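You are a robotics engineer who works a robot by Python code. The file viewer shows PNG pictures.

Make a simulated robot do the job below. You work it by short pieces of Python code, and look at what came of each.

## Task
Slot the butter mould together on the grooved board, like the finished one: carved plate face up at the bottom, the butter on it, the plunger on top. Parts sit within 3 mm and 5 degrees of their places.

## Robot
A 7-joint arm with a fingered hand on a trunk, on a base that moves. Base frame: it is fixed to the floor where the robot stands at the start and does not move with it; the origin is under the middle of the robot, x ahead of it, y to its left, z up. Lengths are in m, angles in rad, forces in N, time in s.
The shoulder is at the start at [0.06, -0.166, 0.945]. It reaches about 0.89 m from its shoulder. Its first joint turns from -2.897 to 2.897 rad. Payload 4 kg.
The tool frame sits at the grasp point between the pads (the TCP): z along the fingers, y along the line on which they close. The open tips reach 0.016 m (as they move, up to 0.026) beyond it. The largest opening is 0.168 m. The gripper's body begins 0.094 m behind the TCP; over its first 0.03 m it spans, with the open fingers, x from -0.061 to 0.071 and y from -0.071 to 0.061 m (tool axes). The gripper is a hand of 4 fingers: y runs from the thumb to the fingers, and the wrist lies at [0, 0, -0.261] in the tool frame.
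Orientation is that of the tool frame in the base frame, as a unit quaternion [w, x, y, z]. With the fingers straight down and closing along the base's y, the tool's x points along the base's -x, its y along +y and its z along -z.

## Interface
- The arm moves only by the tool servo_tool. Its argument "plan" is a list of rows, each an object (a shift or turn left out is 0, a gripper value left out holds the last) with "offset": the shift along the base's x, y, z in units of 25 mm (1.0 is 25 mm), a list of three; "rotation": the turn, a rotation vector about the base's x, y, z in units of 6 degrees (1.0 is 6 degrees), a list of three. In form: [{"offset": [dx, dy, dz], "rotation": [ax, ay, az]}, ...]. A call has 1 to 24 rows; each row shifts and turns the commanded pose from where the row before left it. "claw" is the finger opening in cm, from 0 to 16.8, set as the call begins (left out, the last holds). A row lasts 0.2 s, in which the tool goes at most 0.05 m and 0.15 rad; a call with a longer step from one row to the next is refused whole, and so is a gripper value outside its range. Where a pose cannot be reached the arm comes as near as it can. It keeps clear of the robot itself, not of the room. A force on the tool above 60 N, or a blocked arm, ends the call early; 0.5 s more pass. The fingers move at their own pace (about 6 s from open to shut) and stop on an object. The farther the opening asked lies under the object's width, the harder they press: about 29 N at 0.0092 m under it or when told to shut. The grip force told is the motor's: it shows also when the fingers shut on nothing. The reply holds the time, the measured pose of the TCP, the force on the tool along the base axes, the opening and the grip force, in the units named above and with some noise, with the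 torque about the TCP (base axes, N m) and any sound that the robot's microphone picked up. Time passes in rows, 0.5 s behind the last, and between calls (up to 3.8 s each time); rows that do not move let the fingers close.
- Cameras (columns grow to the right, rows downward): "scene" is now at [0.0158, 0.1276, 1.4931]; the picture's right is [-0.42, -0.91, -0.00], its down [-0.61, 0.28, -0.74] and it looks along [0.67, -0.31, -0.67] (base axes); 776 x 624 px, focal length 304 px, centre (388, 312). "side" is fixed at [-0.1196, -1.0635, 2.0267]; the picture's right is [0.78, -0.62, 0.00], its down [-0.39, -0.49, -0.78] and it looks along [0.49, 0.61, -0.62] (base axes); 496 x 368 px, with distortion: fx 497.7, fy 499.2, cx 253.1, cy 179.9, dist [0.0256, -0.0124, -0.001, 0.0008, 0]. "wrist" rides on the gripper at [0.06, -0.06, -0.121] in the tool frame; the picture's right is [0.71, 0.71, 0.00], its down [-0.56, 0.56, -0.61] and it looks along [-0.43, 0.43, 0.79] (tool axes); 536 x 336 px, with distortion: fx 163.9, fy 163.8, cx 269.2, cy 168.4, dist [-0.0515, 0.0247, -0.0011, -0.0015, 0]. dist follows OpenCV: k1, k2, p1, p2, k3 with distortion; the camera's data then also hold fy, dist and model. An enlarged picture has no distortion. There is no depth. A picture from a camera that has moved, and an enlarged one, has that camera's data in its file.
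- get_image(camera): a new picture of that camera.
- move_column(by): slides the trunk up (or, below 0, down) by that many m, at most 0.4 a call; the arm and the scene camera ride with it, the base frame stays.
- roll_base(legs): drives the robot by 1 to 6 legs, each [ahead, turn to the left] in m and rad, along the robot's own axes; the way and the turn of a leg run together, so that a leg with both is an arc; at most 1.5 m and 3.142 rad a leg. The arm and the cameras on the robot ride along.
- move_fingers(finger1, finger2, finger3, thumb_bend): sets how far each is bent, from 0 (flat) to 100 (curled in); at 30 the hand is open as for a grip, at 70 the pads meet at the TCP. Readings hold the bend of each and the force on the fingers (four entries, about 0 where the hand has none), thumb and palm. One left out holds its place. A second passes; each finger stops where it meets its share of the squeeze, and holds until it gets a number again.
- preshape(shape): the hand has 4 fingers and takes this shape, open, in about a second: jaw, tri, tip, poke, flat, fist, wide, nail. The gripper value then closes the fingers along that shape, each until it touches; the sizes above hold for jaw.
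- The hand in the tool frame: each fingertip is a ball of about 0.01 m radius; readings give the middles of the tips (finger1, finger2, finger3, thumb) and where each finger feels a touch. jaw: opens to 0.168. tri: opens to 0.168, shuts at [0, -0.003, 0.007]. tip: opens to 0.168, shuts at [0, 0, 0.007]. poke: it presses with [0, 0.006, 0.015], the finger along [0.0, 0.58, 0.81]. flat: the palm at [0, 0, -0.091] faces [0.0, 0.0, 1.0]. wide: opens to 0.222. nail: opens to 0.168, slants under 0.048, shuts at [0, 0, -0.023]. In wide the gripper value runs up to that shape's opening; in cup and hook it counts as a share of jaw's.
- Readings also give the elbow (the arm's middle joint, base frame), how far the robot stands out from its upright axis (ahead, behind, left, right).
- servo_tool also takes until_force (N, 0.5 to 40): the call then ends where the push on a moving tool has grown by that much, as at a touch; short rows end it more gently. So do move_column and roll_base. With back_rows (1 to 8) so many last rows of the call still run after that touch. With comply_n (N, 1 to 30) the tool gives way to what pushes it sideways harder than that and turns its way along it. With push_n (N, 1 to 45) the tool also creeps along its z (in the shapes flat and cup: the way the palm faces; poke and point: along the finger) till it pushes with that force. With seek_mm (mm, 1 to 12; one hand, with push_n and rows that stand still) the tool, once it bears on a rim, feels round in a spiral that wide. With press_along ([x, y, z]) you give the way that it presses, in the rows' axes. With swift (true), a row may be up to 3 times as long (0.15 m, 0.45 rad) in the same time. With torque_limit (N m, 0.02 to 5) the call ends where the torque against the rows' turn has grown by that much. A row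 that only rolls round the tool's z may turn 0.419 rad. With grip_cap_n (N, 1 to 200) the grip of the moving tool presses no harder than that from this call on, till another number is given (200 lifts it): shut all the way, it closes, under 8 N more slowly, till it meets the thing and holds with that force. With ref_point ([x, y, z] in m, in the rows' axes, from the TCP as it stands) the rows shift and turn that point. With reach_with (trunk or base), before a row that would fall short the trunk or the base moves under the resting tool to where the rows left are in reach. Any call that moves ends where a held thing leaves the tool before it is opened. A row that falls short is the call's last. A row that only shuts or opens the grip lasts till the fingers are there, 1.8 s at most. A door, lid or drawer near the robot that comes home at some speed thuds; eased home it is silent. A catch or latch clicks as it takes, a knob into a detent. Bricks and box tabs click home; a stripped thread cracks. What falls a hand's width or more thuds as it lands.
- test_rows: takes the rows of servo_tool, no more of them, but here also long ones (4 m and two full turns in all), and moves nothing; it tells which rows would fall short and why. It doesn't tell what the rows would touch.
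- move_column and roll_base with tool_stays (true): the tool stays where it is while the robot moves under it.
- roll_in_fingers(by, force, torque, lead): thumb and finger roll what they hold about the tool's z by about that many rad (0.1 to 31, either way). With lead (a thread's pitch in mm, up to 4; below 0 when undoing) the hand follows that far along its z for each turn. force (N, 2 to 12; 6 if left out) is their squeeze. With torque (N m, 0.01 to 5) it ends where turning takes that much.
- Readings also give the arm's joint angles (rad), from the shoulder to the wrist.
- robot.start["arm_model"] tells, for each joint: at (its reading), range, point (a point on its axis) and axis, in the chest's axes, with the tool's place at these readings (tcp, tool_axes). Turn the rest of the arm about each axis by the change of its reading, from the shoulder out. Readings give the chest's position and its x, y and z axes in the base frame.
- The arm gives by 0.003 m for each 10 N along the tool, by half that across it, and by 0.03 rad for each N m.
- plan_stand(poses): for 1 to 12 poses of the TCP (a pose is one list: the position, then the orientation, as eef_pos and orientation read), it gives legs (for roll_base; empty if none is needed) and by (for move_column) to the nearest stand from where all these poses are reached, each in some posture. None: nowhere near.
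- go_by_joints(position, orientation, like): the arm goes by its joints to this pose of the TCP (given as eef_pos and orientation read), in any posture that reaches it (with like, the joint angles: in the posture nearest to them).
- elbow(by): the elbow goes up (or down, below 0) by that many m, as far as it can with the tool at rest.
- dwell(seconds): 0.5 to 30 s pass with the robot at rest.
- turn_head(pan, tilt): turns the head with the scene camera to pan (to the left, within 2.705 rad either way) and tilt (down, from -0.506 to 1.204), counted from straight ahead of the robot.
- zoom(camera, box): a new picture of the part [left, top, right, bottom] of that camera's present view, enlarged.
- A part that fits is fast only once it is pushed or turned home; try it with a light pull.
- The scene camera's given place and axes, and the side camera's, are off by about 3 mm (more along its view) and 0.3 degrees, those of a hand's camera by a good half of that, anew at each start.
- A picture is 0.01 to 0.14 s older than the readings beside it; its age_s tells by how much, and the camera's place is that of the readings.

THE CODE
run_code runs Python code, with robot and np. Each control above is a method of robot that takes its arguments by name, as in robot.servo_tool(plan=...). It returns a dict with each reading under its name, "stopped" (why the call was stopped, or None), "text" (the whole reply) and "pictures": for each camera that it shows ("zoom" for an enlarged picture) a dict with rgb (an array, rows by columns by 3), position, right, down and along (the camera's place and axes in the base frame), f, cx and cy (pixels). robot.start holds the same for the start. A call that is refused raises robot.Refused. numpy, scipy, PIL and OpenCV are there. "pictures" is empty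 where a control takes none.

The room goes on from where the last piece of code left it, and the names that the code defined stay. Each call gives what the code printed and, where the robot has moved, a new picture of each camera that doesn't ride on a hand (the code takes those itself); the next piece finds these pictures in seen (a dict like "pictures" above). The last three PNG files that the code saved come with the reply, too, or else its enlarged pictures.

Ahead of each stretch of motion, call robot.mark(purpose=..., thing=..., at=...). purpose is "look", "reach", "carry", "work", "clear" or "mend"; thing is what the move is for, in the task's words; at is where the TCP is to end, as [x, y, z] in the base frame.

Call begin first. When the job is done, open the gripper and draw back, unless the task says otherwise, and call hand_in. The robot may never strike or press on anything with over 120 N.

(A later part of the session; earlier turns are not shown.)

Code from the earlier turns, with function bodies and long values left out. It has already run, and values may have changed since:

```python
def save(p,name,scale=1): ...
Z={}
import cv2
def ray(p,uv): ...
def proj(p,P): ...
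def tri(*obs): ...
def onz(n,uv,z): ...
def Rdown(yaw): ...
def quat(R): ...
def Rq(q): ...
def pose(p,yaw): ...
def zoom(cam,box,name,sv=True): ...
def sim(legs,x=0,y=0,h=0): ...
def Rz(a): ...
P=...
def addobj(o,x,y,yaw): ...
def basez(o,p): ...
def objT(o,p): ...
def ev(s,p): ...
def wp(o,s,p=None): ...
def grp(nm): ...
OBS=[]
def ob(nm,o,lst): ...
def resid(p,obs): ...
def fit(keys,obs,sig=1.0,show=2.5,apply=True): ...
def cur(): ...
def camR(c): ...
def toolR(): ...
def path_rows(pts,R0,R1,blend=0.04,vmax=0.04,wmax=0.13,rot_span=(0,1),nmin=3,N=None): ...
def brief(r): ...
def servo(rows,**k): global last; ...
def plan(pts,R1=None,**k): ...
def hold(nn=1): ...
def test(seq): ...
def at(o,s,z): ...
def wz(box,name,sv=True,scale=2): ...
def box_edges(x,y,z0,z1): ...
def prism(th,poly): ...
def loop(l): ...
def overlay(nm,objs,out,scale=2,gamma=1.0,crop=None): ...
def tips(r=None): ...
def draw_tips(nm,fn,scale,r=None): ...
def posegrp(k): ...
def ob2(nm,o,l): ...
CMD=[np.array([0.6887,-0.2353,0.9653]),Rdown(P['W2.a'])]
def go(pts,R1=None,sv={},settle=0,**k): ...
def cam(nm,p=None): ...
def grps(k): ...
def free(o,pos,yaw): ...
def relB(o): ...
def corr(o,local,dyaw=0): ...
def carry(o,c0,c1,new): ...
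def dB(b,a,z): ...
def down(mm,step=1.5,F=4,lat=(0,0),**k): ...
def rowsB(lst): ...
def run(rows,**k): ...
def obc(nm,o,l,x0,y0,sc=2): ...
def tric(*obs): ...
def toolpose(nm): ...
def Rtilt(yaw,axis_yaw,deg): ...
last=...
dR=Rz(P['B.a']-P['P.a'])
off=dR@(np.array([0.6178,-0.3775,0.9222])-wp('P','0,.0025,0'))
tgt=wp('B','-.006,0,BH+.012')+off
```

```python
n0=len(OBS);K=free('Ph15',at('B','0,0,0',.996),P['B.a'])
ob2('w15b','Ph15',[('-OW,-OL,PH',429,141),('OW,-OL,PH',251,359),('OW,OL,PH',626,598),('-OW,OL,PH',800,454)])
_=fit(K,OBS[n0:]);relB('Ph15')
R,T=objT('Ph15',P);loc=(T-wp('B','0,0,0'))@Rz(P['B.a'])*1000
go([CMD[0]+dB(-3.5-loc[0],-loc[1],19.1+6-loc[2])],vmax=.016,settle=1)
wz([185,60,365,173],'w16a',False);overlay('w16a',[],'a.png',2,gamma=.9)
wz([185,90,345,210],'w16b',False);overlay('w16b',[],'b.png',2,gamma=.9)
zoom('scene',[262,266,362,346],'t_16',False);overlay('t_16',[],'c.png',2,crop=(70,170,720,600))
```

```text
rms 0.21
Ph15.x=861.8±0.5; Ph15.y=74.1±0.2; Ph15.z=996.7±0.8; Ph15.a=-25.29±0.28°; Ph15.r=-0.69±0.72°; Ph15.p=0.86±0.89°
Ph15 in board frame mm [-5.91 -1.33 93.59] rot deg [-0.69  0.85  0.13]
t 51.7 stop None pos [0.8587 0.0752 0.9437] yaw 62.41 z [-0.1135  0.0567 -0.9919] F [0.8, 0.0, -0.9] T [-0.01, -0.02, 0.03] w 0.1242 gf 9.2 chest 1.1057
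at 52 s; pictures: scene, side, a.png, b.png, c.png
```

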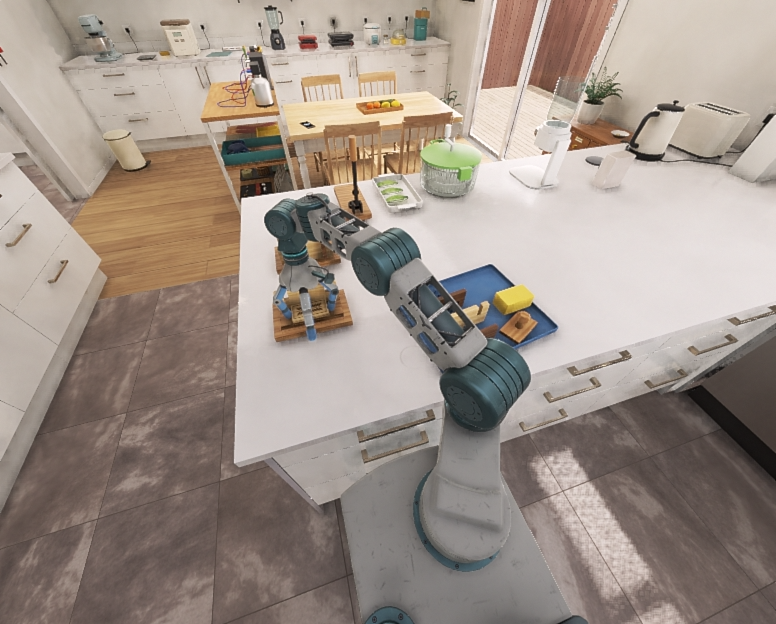

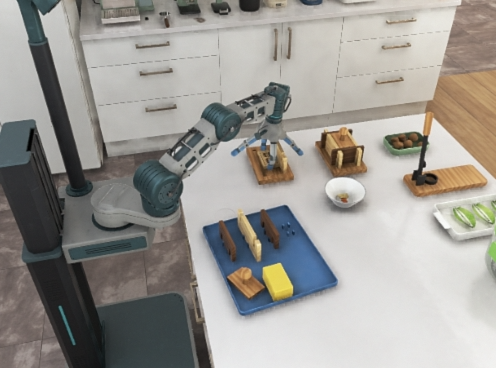

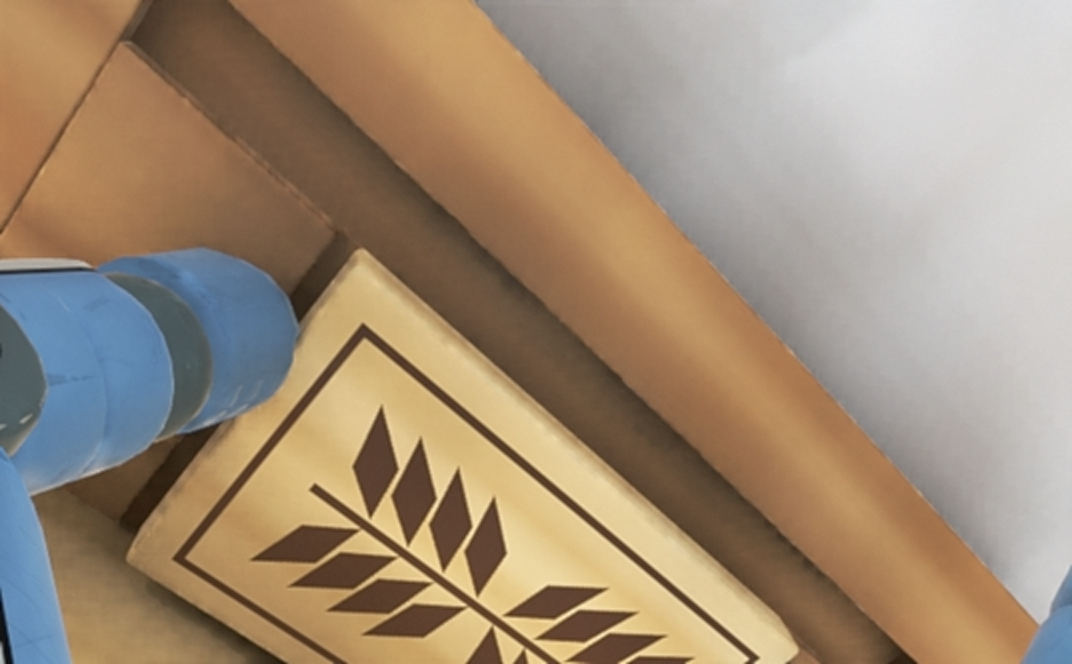

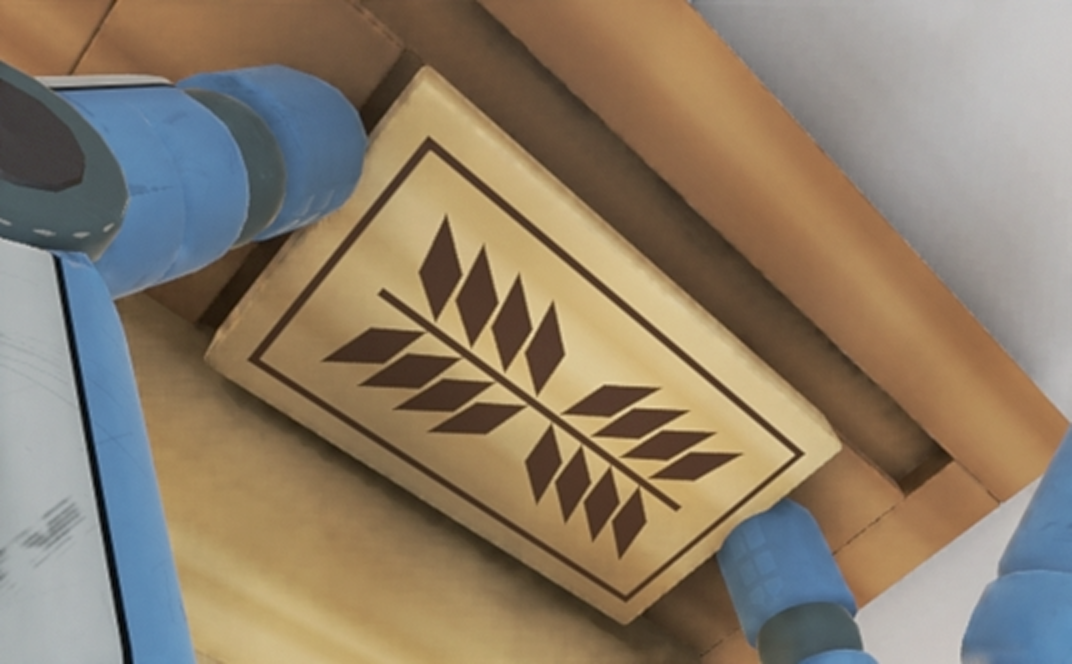

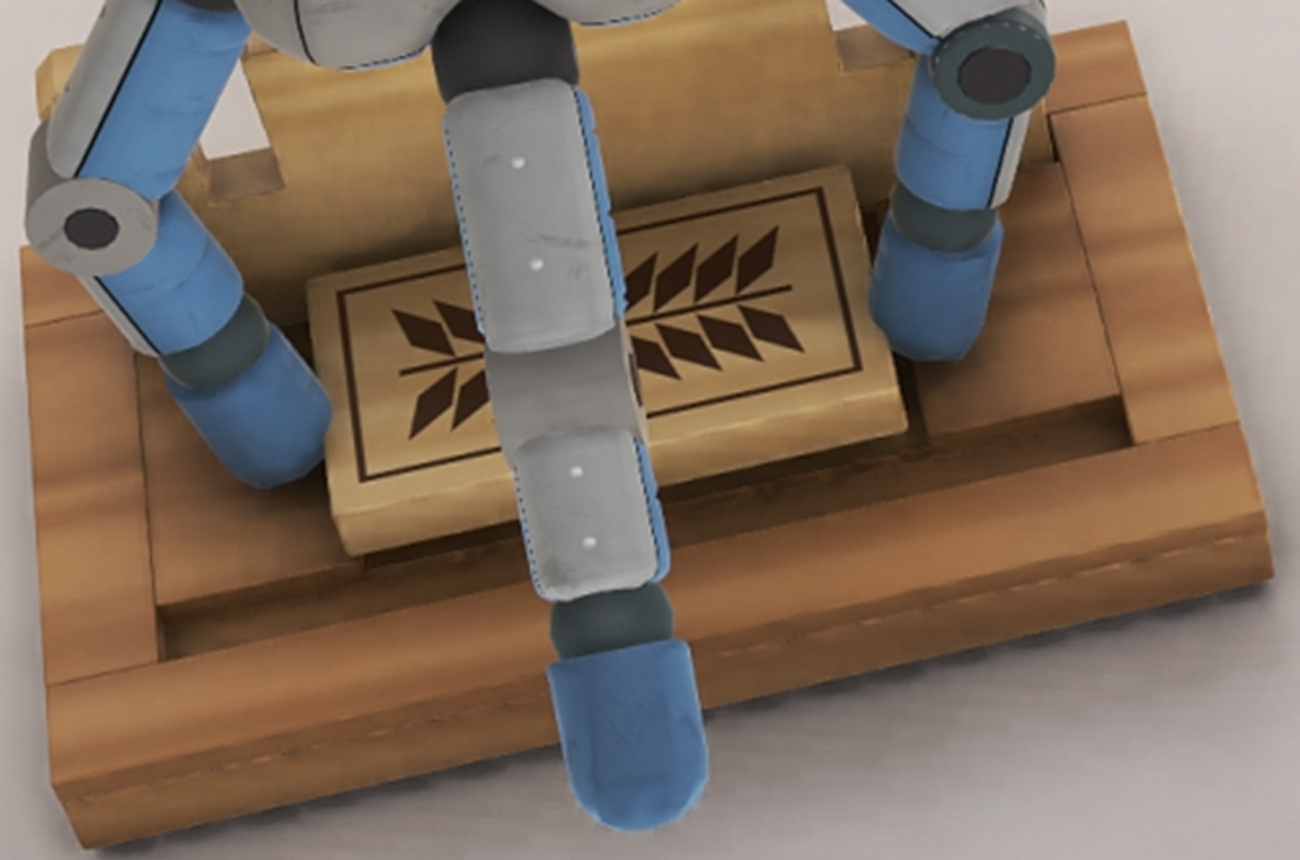

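```python
n0=len(OBS);K=grps(16)+free('Ph16',at('B','0,0,0',.928),P['B.a'])
ob2('w16b','Ph16',[('-OW,-OL,PH',429,141),('OW,-OL,PH',251,359),('OW,OL,PH',626,598),('-OW,OL,PH',800,454)])
ob2('w16a','B',[('-GI,-GL,BH',122,40),('-GI,-RL,BH',335,234)])
ob2('w16b','B',[('-GI,GL,BH',906,497),('-GW,GL,BH',953,459),('-GW,BL,BH',1000,504),('GI,-RL,BH',197,324)])
obc('t_16','Ph16',[('OW,OL,PH',339,292),('OW,-OL,PH',820,189),('-OW,-OL,PH',858,369),('-OW,OL,PH',363,479)],70,170)
obc('t_16','B',[('BW,BL,BH',19,248),('BW,-BL,BH',1125,19),('GI,GL,BH',135,354),('GI,-GL,BH',1060,161),('GW,-GL,BH',1048,114),('-GI,GL,BH',156,605),('-GI,-GL,BH',1120,394),('-GW,-GL,BH',1133,446),('-GW,GL,BH',161,661),('-GI,-RL,BH',930,436),('-BW,BL,BH',52,782)],70,170)
_=fit(K,OBS[n0:]);relB('Ph16');print(CMD[0],toolpose('w16b')[0])
```

```text
rms 0.48
cp16_0=-0.1±0.3; cp16_1=0.8±0.4; cp16_2=-0.1±0.3; cp16_3=-0.08±0.12°; cp16_4=-0.02±0.09°; cp16_5=-0.03±0.08°; cq16_0=0.1±0.2; cq16_1=0.1±0.1; cq16_2=-0.0±0.4; Ph16.x=866.3±0.3; Ph16.y=76.1±0.2; Ph16.z=927.3±0.4; Ph16.a=-25.22±0.23°; Ph16.r=-0.30±0.39°; Ph16.p=0.63±0.51°
Ph16 in board frame mm [-2.7   2.34 24.24] rot deg [-0.3   0.63  0.2 ]
[0.8572 0.0754 0.9435] [0.8579 0.0753 0.9444]
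at 52 s; pictures: none, as the robot has not moved
```

```python
def track(nm0,nm1,uv,guess,h=14,s=10):
    A=cv2.GaussianBlur(Z[nm0]['rgb'].astype(np.float32),(0,0),.8);B=cv2.GaussianBlur(Z[nm1]['rgb'].astype(np.float32),(0,0),.8)
    H,W=B.shape[:2]
    if not(4<guess[0]<W-4 and 4<guess[1]<H-4): return None,0
    t_=np.dstack([cv2.getRectSubPix(np.ascontiguousarray(A[...,c]),(2*h+1,2*h+1),(float(uv[0]-.5),float(uv[1]-.5))) for c in range(3)])
    w_=np.dstack([cv2.getRectSubPix(np.ascontiguousarray(B[...,c]),(2*(h+s)+1,)*2,(float(guess[0]-.5),float(guess[1]-.5))) for c in range(3)])
    m=cv2.matchTemplate(w_,t_,cv2.TM_CCOEFF_NORMED);j,i=np.unravel_index(m.argmax(),m.shape)
    if i in(0,2*s) or j in(0,2*s): return None,0
    q=lambda a,b,c:(a-c)/(2*(a-2*b+c))
    return np.array(guess)+[i-s+q(*m[j,i-1:i+2]),j-s+q(*m[j-1:j+2,i])],m.max()
BOX={}
def again(k0,k1,held0,held1,boxes,static=('B',),thr=.9):
    """new pictures with the same boxes; follow the points picked before; fit the held part"""
    for suf,b in boxes.items():
        if suf=='t': zoom('scene',b,f't_{k1}',False)
        else: wz(b,f'w{k1}{suf}',False)
    s0=[s for s in boxes if s!='t'][0]
    K=grps(k1)+carry(held0,f'w{k0}{s0}',f'w{k1}{s0}',held1);new=[]
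    for nm,o,s,uv in OBS:
        n1=f't_{k1}' if nm==f't_{k0}' else (f'w{k1}{nm[-1]}' if nm[:-1]==f'w{k0}' else None)
        if n1 not in Z or not(o==held0 or o in static): continue
        o1=held1 if o==held0 else o
        g_=proj(cam(n1),wp(o1,s))[0];u1,sc=track(nm,n1,uv,g_)
        if sc>thr: new.append((n1,o1,s,u1))
    print('tracked',{(a,b):sum(1 for x in new if x[0]==a and x[1]==b) for a,b,_,_ in new})
    OBS.extend(new);fit(K,new);relB(held1)
BP={'a':[185,60,365,173],'b':[185,90,345,210],'t':[262,266,362,346]}
run(rowsB([((1.0,-.8,-.9),(0,0,0))]*3))
again(16,17,'Ph16','Ph17',BP)
overlay('w17b',[],'b.png',2,gamma=.9);overlay('t_17',[],'c.png',2,crop=(70,170,720,600))
```

```text
t 52.7 stop None pos [0.86   0.0705 0.9408] yaw 62.41 z [-0.1135  0.0567 -0.9919] F [0.5, 0.0, -0.3] T [-0.01, 0.04, 0.01] w 0.1242 gf 9.4 chest 1.1057
tracked {('w17b', 'Ph17'): 4, ('w17a', 'B'): 1, ('w17b', 'B'): 3, ('t_17', 'Ph17'): 4, ('t_17', 'B'): 6}
rms 1.45
   ('w17b', 'B', 'GI,-RL,BH') [8.  2.5]
cp17_0=-0.1±0.3; cp17_1=-0.3±0.3; cp17_2=0.5±0.3; cp17_3=0.05±0.10°; cp17_4=-0.04±0.09°; cp17_5=-0.05±0.09°; cq17_0=0.1±0.2; cq17_1=0.0±0.1; cq17_2=-0.2±0.5; Ph17.x=867.9±0.4; Ph17.y=72.1±0.2; Ph17.z=925.0±0.5; Ph17.a=-25.11±0.24°; Ph17.r=-0.27±0.40°; Ph17.p=0.70±0.52°
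Ph17 in board frame mm [ 0.45 -0.61 21.95] rot deg [-0.27  0.7   0.31]
at 53 s; pictures: scene, side, b.png, c.png
```

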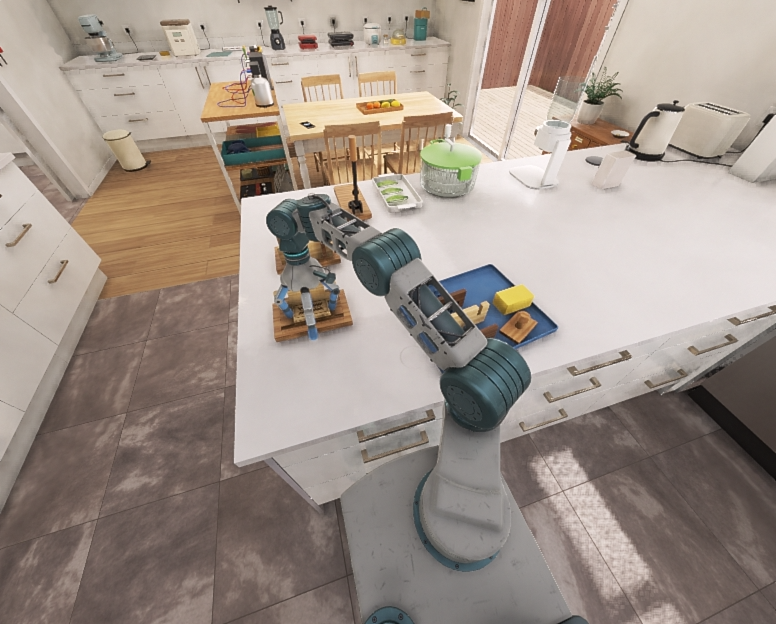

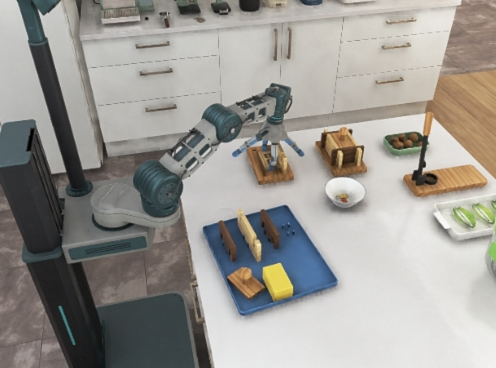

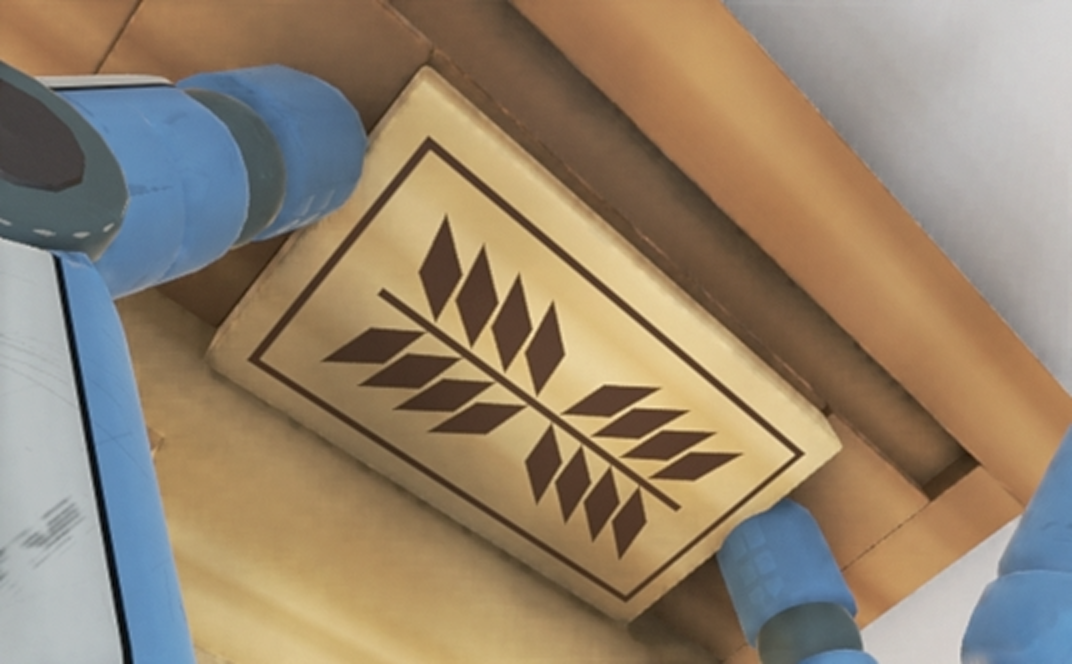

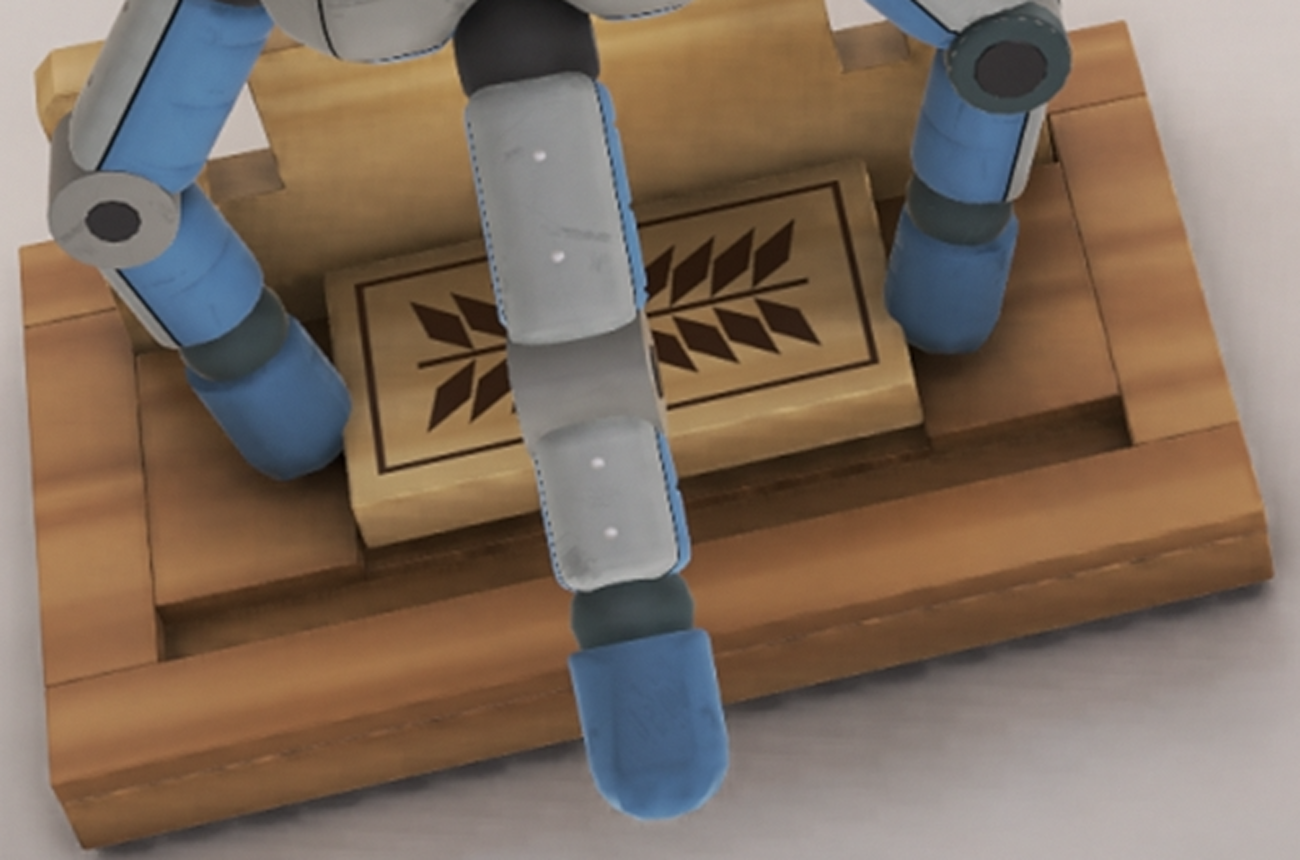

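```python
OBS[:]=[o for o in OBS if not(o[0]=='w17b' and o[2]=='GI,-RL,BH')]
run(rowsB([((0,.35,-1),(0,0,0))]*2+[((0,0,-1),(0,0,0))]*3),until_force=2.5)
print(last['touch'],last['finger forces'])
again(17,18,'Ph17','Ph18',BP)
overlay('w18b',[],'b.png',2,gamma=.9);overlay('t_18',[],'c.png',2,crop=(70,170,720,600))
```

```text
t 53.8 stop stopped in row 3: the force on the tool changed by as much as was asked; the commanded pose now lies on the row's line, as far along as the tool got pos [0.8601 0.0704 0.9404] yaw 62.41 z [-0.1135  0.0567 -0.9919] F [-0.3, 0.4, 1.2] T [-0.04, 0.02, 0.01] w 0.1241 gf 9.2 chest 1.1057
[None, [0.0003, 0.0531, 0.0073], None, [0.001, -0.0468, 0.0083]] [0.0, 9.3, 0.0, 0.0, 10.1, 0.0]
tracked {('w18b', 'Ph18'): 4, ('w18a', 'B'): 1, ('w18b', 'B'): 2, ('t_18', 'Ph18'): 4, ('t_18', 'B'): 6}
rms 0.37
cp18_0=-0.2±0.3; cp18_1=-0.3±0.3; cp18_2=0.4±0.3; cp18_3=0.05±0.10°; cp18_4=-0.04±0.09°; cp18_5=-0.01±0.09°; cq18_0=-0.0±0.2; cq18_1=0.1±0.1; cq18_2=-0.2±0.5; Ph18.x=868.0±0.4; Ph18.y=72.0±0.2; Ph18.z=924.5±0.5; Ph18.a=-25.16±0.24°; Ph18.r=-0.38±0.39°; Ph18.p=0.71±0.52°
Ph18 in board frame mm [ 0.64 -0.61 21.45] rot deg [-0.38  0.7   0.25]
at 54 s; pictures: scene, side, b.png, c.png
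```

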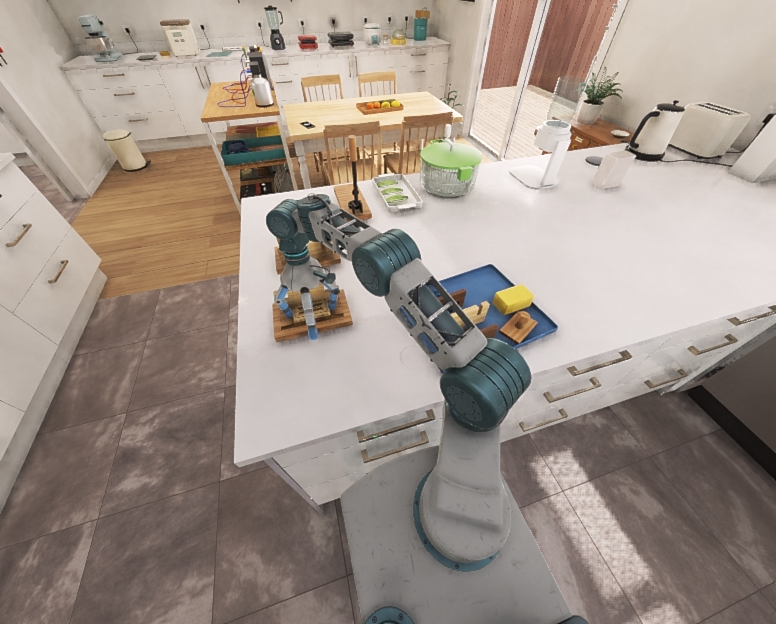

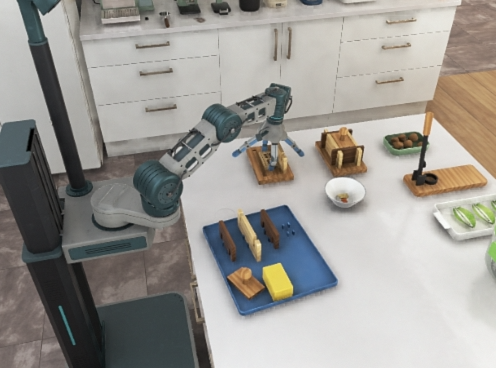

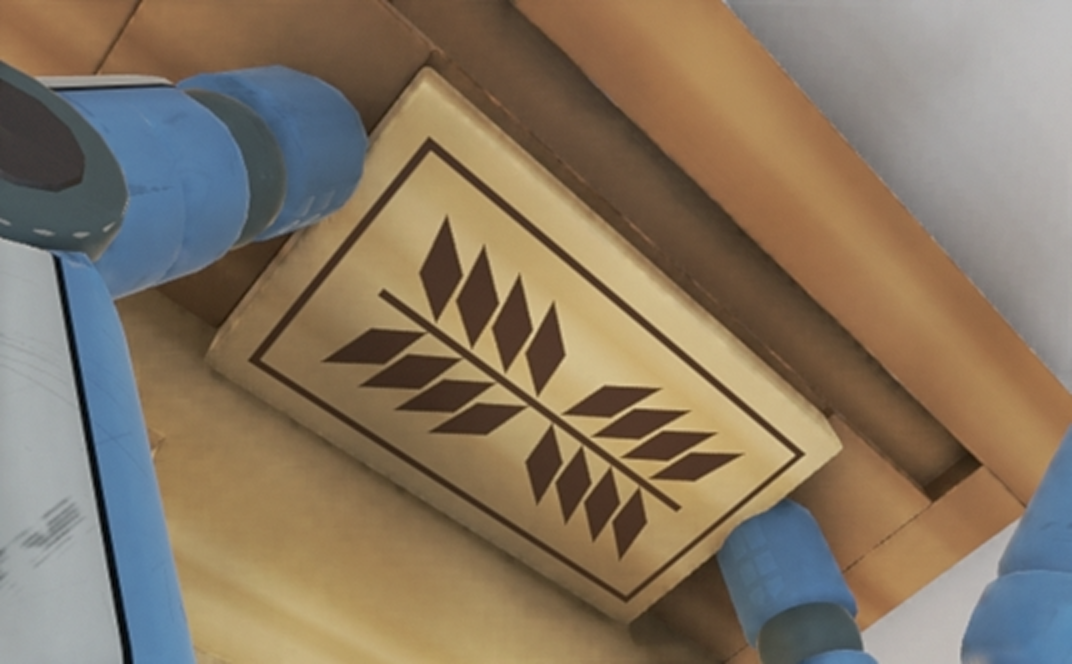

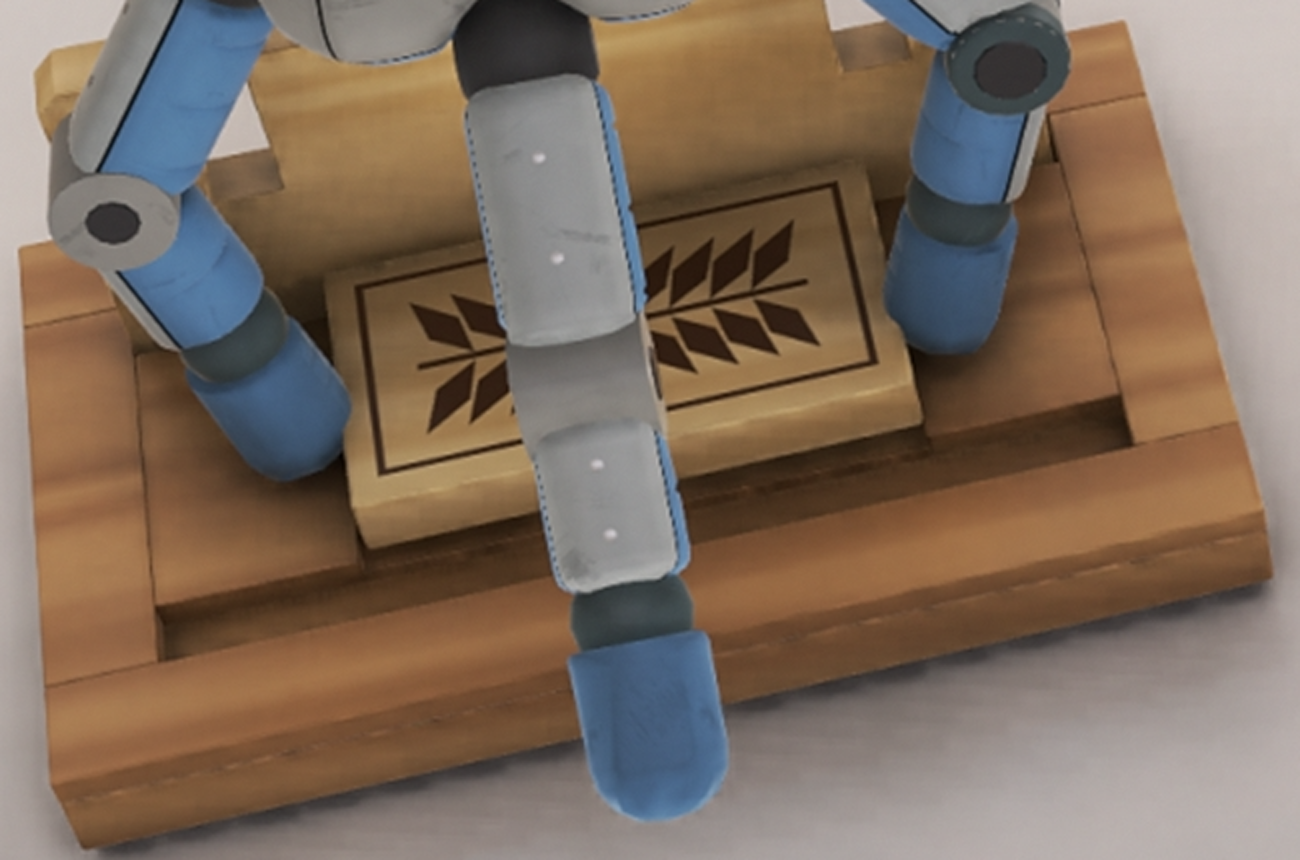

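```python
run(rowsB([((-.2,.8,.5),(0,0,0))]))
again(18,19,'Ph18','Ph19',BP)
```

```text
t 54.3 stop None pos [0.8592 0.0722 0.9422] yaw 62.41 z [-0.1135  0.0567 -0.9919] F [0.9, -0.4, -0.8] T [-0.04, -0.01, 0.01] w 0.1241 gf 9.4 chest 1.1057
tracked {('w19b', 'Ph19'): 4, ('w19a', 'B'): 1, ('w19b', 'B'): 2, ('t_19', 'Ph19'): 4, ('t_19', 'B'): 6}
rms 0.38
cp19_0=0.1±0.3; cp19_1=0.5±0.4; cp19_2=0.8±0.3; cp19_3=-0.09±0.12°; cp19_4=-0.01±0.09°; cp19_5=0.02±0.09°; cq19_0=0.1±0.2; cq19_1=0.1±0.1; cq19_2=-0.1±0.5; Ph19.x=868.0±0.4; Ph19.y=73.6±0.2; Ph19.z=925.3±0.5; Ph19.a=-25.17±0.24°; Ph19.r=-0.35±0.40°; Ph19.p=0.69±0.52°
Ph19 in board frame mm [-0.05  0.88 22.22] rot deg [-0.35  0.69  0.25]
at 54 s; pictures: scene, side, 148_zoom.png, 149_zoom.png, 150_zoom.png
```

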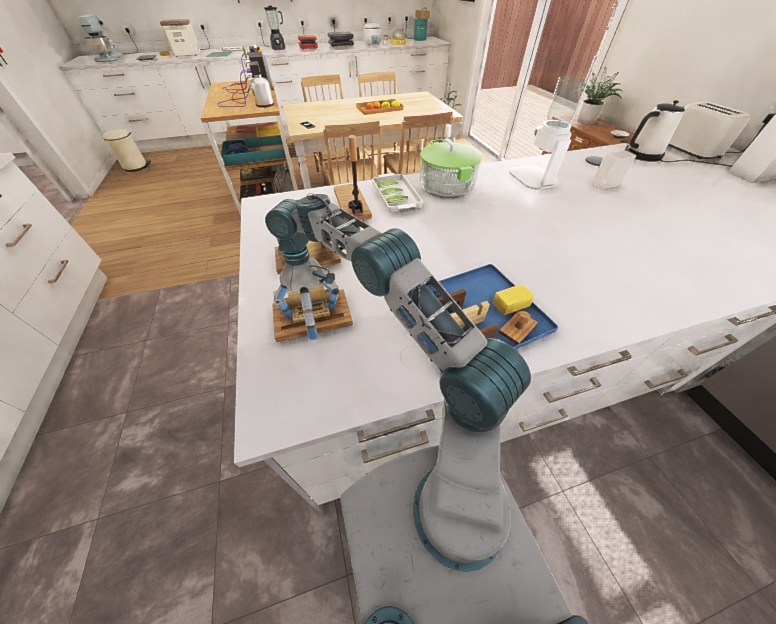

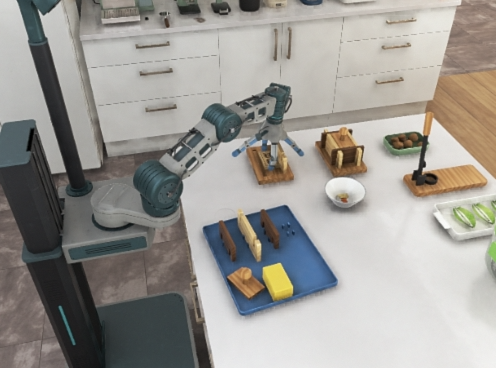

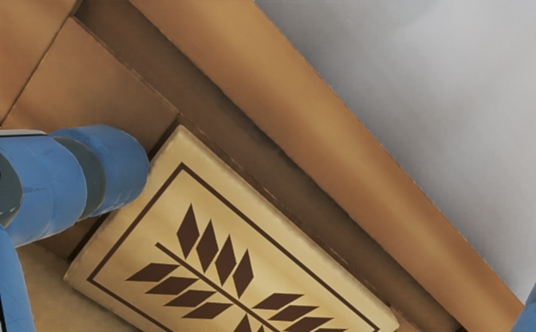

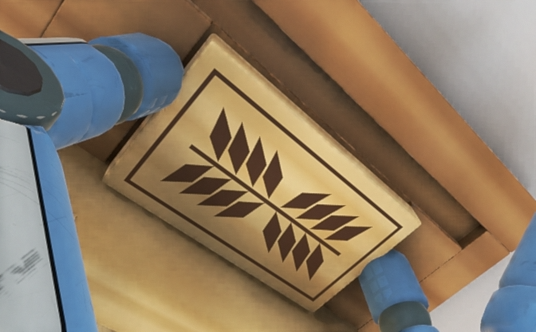

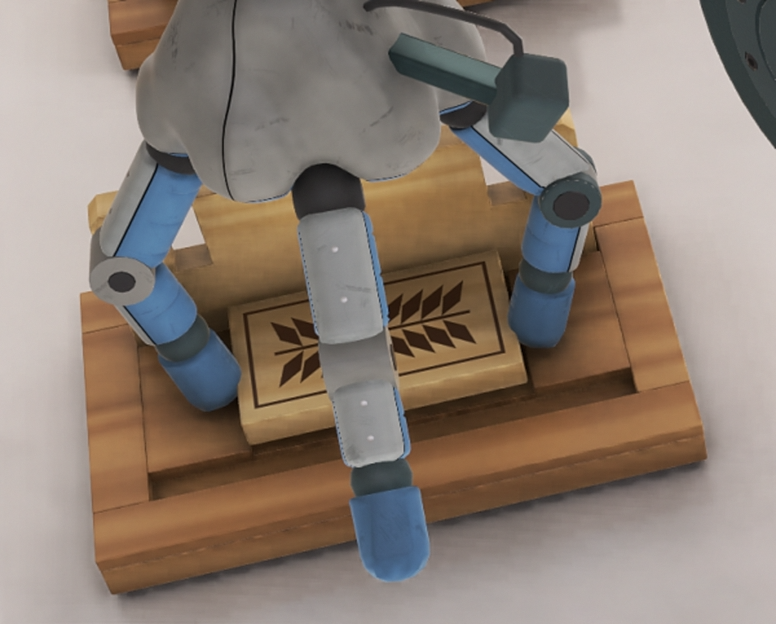

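```python
run(rowsB([((.3,-.45,-.7),(0,0,0))]))
again(19,20,'Ph19','Ph20',BP)
R,T=objT('Ph20',P);loc=(T-wp('B','0,0,0'))@Rz(P['B.a'])*1000
if -.35<loc[1]<.9:
    robot.mark(purpose='clear',thing='carved plate',at=(CMD[0]+[0,0,.09]).tolist())
    last=robot.move_fingers(finger2=43.8,thumb_bend=46.5);print(last['fingertips'],last['finger forces'],last.get('sound'))
wz(BP['b'],'w21b',False);zoom('scene',BP['t'],'t_21',False)
free('Px',wp('B','0,0,BH-RD'),P['B.a'])
overlay('w21b',['Px'],'b.png',2,gamma=.9);overlay('t_21',[],'c.png',2,crop=(70,170,720,600))
```

```text
t 54.8 stop None pos [0.8605 0.0716 0.9397] yaw 62.41 z [-0.1135  0.0567 -0.9919] F [0.0, 0.5, 0.8] T [-0.05, 0.02, -0.03] w 0.1241 gf 9.6 chest 1.1057
tracked {('w20b', 'Ph20'): 4, ('w20a', 'B'): 1, ('w20b', 'B'): 2, ('t_20', 'Ph20'): 4, ('t_20', 'B'): 6}
rms 0.42
cp20_0=0.1±0.3; cp20_1=-0.3±0.3; cp20_2=0.5±0.3; cp20_3=0.04±0.10°; cp20_4=0.00±0.09°; cp20_5=0.00±0.09°; cq20_0=0.0±0.2; cq20_1=0.0±0.1; cq20_2=-0.2±0.5; Ph20.x=868.6±0.4; Ph20.y=73.1±0.2; Ph20.z=924.5±0.5; Ph20.a=-25.20±0.24°; Ph20.r=-0.39±0.40°; Ph20.p=0.81±0.52°
Ph20 in board frame mm [ 0.71  0.62 21.42] rot deg [-0.39  0.81  0.22]
[[0.1267, -0.0006, -0.0147], [0.0002, 0.0675, 0.0065], [-0.1267, -0.0003, -0.0151], [0.0001, -0.0601, 0.0066]] [0.0, 0.0, 0.0, 0.1, 0.0, 0.0] None
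at 56 s; pictures: scene, side, b.png, c.png
```

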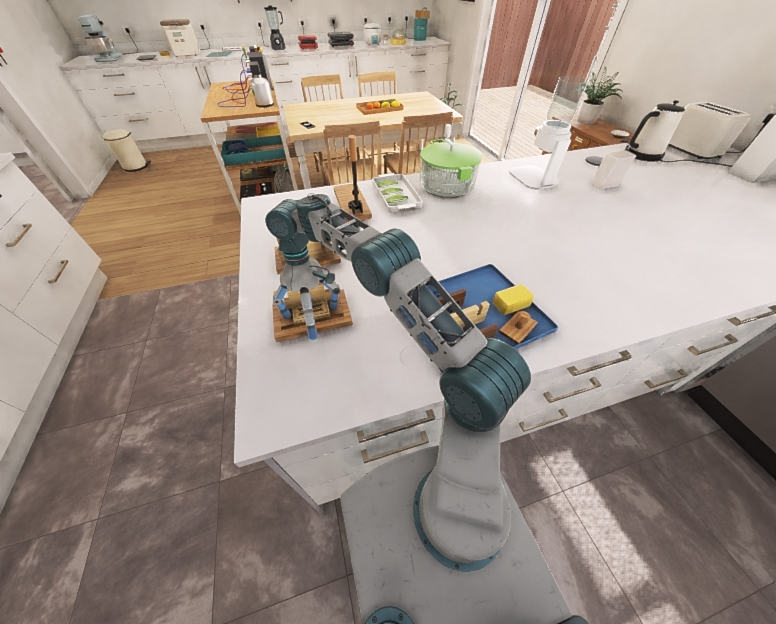

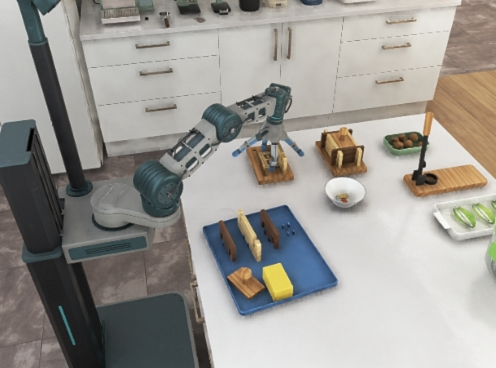

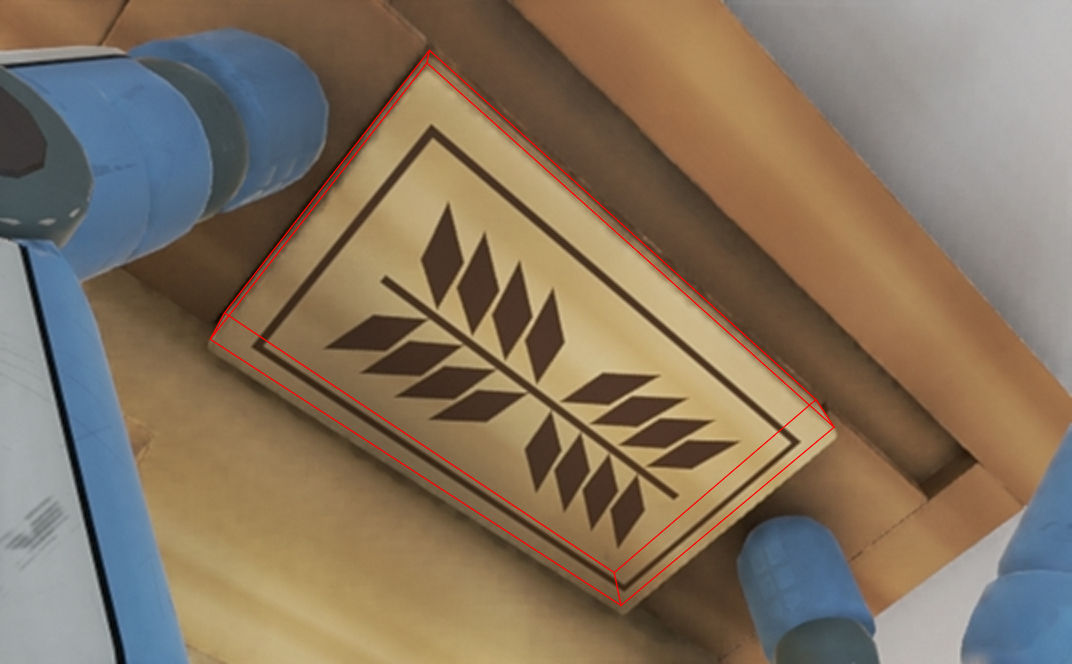

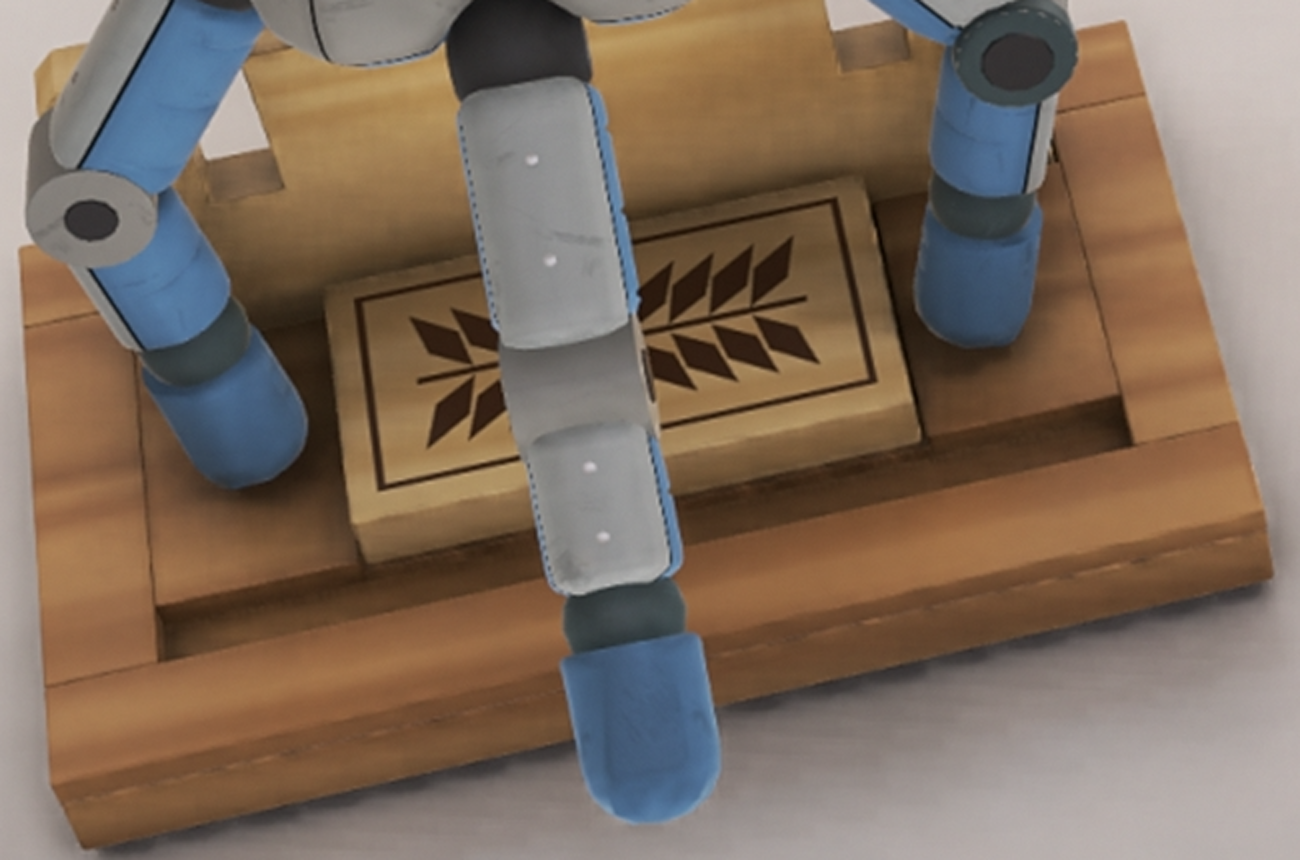

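```python
n0=len(OBS);K=grps(21)+free('Pf',wp('B','0,0,BH-RD'),P['B.a'])
ob2('w21b','Pf',[('-OW,-OL,PH',432,129),('OW,-OL,PH',255,346),('OW,OL,PH',624,586),('-OW,OL,PH',797,441)])
obc('t_21','Pf',[('OW,OL,PH',357,300),('OW,-OL,PH',835,201),('-OW,-OL,PH',874,380),('-OW,OL,PH',381,488)],70,170)
for nm,o,s,uv in list(OBS):
    if nm in('w20b','t_20') and o=='B':
        n1=nm.replace('20','21');u,sc=track(nm,n1,uv,uv)
        if sc>.93: OBS.append((n1,o,s,u))
_=fit(K,OBS[n0:]);relB('Pf');print(CMD)
```

```text
rms 0.42
cp21_0=0.1±0.3; cp21_1=-0.4±0.4; cp21_2=0.4±0.4; cp21_3=0.05±0.10°; cp21_4=0.01±0.09°; cp21_5=0.00±0.10°; cq21_0=0.0±0.2; cq21_1=0.0±0.1; cq21_2=-0.1±0.5; Pf.x=867.7±0.4; Pf.y=73.0±0.2; Pf.z=921.4±0.5; Pf.a=-25.30±0.25°; Pf.r=0.00±0.42°; Pf.p=0.13±0.54°
Pf in board frame mm [-0.14  0.18 18.32] rot deg [0.   0.13 0.12]
[array([0.8592, 0.0723, 0.9405]), array([[-0.8797,  0.4665, -0.0925],
       [ 0.464 ,  0.8845,  0.0488],
       [ 0.1045, -0.    , -0.9945]])]
at 56 s; pictures: none, as the robot has not moved
```

```python
def ortho(R): u,_,v=np.linalg.svd(R);return u@v
CMD[1]=ortho(toolpose('w21b')[1]);CMD[0]=np.array([0.8597,0.0718,0.9403])
go([np.r_[CMD[0][:2],1.0]],vmax=.025)
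g=at('W1','-.002,0,0',1.0)
robot.mark(purpose='reach',thing='near long wall of the mould',at=at('W1','-.002,0,0',.965).tolist())
go([np.r_[CMD[0][:2],1.035],np.r_[g[:2],1.035],g],Rdown(P['W1.a']),blend=[(.03,.05),(.06,.03)],vmax=.045,rot_span=(.03,.9),sv=dict(claw=4,grip_cap_n=15))
print(last['shape'],last['fingertips'],CMD[0])
wz([190,40,380,200],'w22a',False);overlay('w22a',['W1','E1','E2'],'a.png',2,gamma=.9);print(toolpose('w22a'))
zoom('scene',BP['t'],'t_22',False);overlay('t_22',[],'c.png',2,crop=(70,90,720,600))
```

```text
t 57.1 stop None pos [0.8616 0.0703 1.0011] yaw 62.4 z [-0.1111  0.0581 -0.9921] F [1.4, -0.2, 0.4] T [0.02, 0.03, 0.03] w 0.1267 gf 0.1 chest 1.1057
t 60.7 stop None pos [ 0.5582 -0.1957  0.9984] yaw -17.41 z [ 0.0032  0.0024 -1.    ] F [0.6, -0.3, -0.5] T [-0.05, -0.01, -0.02] w 0.0407 gf 0.0 chest 1.1062
tip [[0.124, -0.001, -0.0124], [-0.0001, 0.0281, 0.0064], [-0.1238, 0.0, -0.013], [-0.0005, -0.0303, 0.0061]] [ 0.5559 -0.196   1.    ]
(array([ 0.5591, -0.1951,  1.0001]), array([[ 0.2947,  0.9556,  0.0029],
       [ 0.9556, -0.2947,  0.0044],
       [ 0.005 ,  0.0015, -1.    ]]))
at 61 s; pictures: scene, side, a.png, c.png
```

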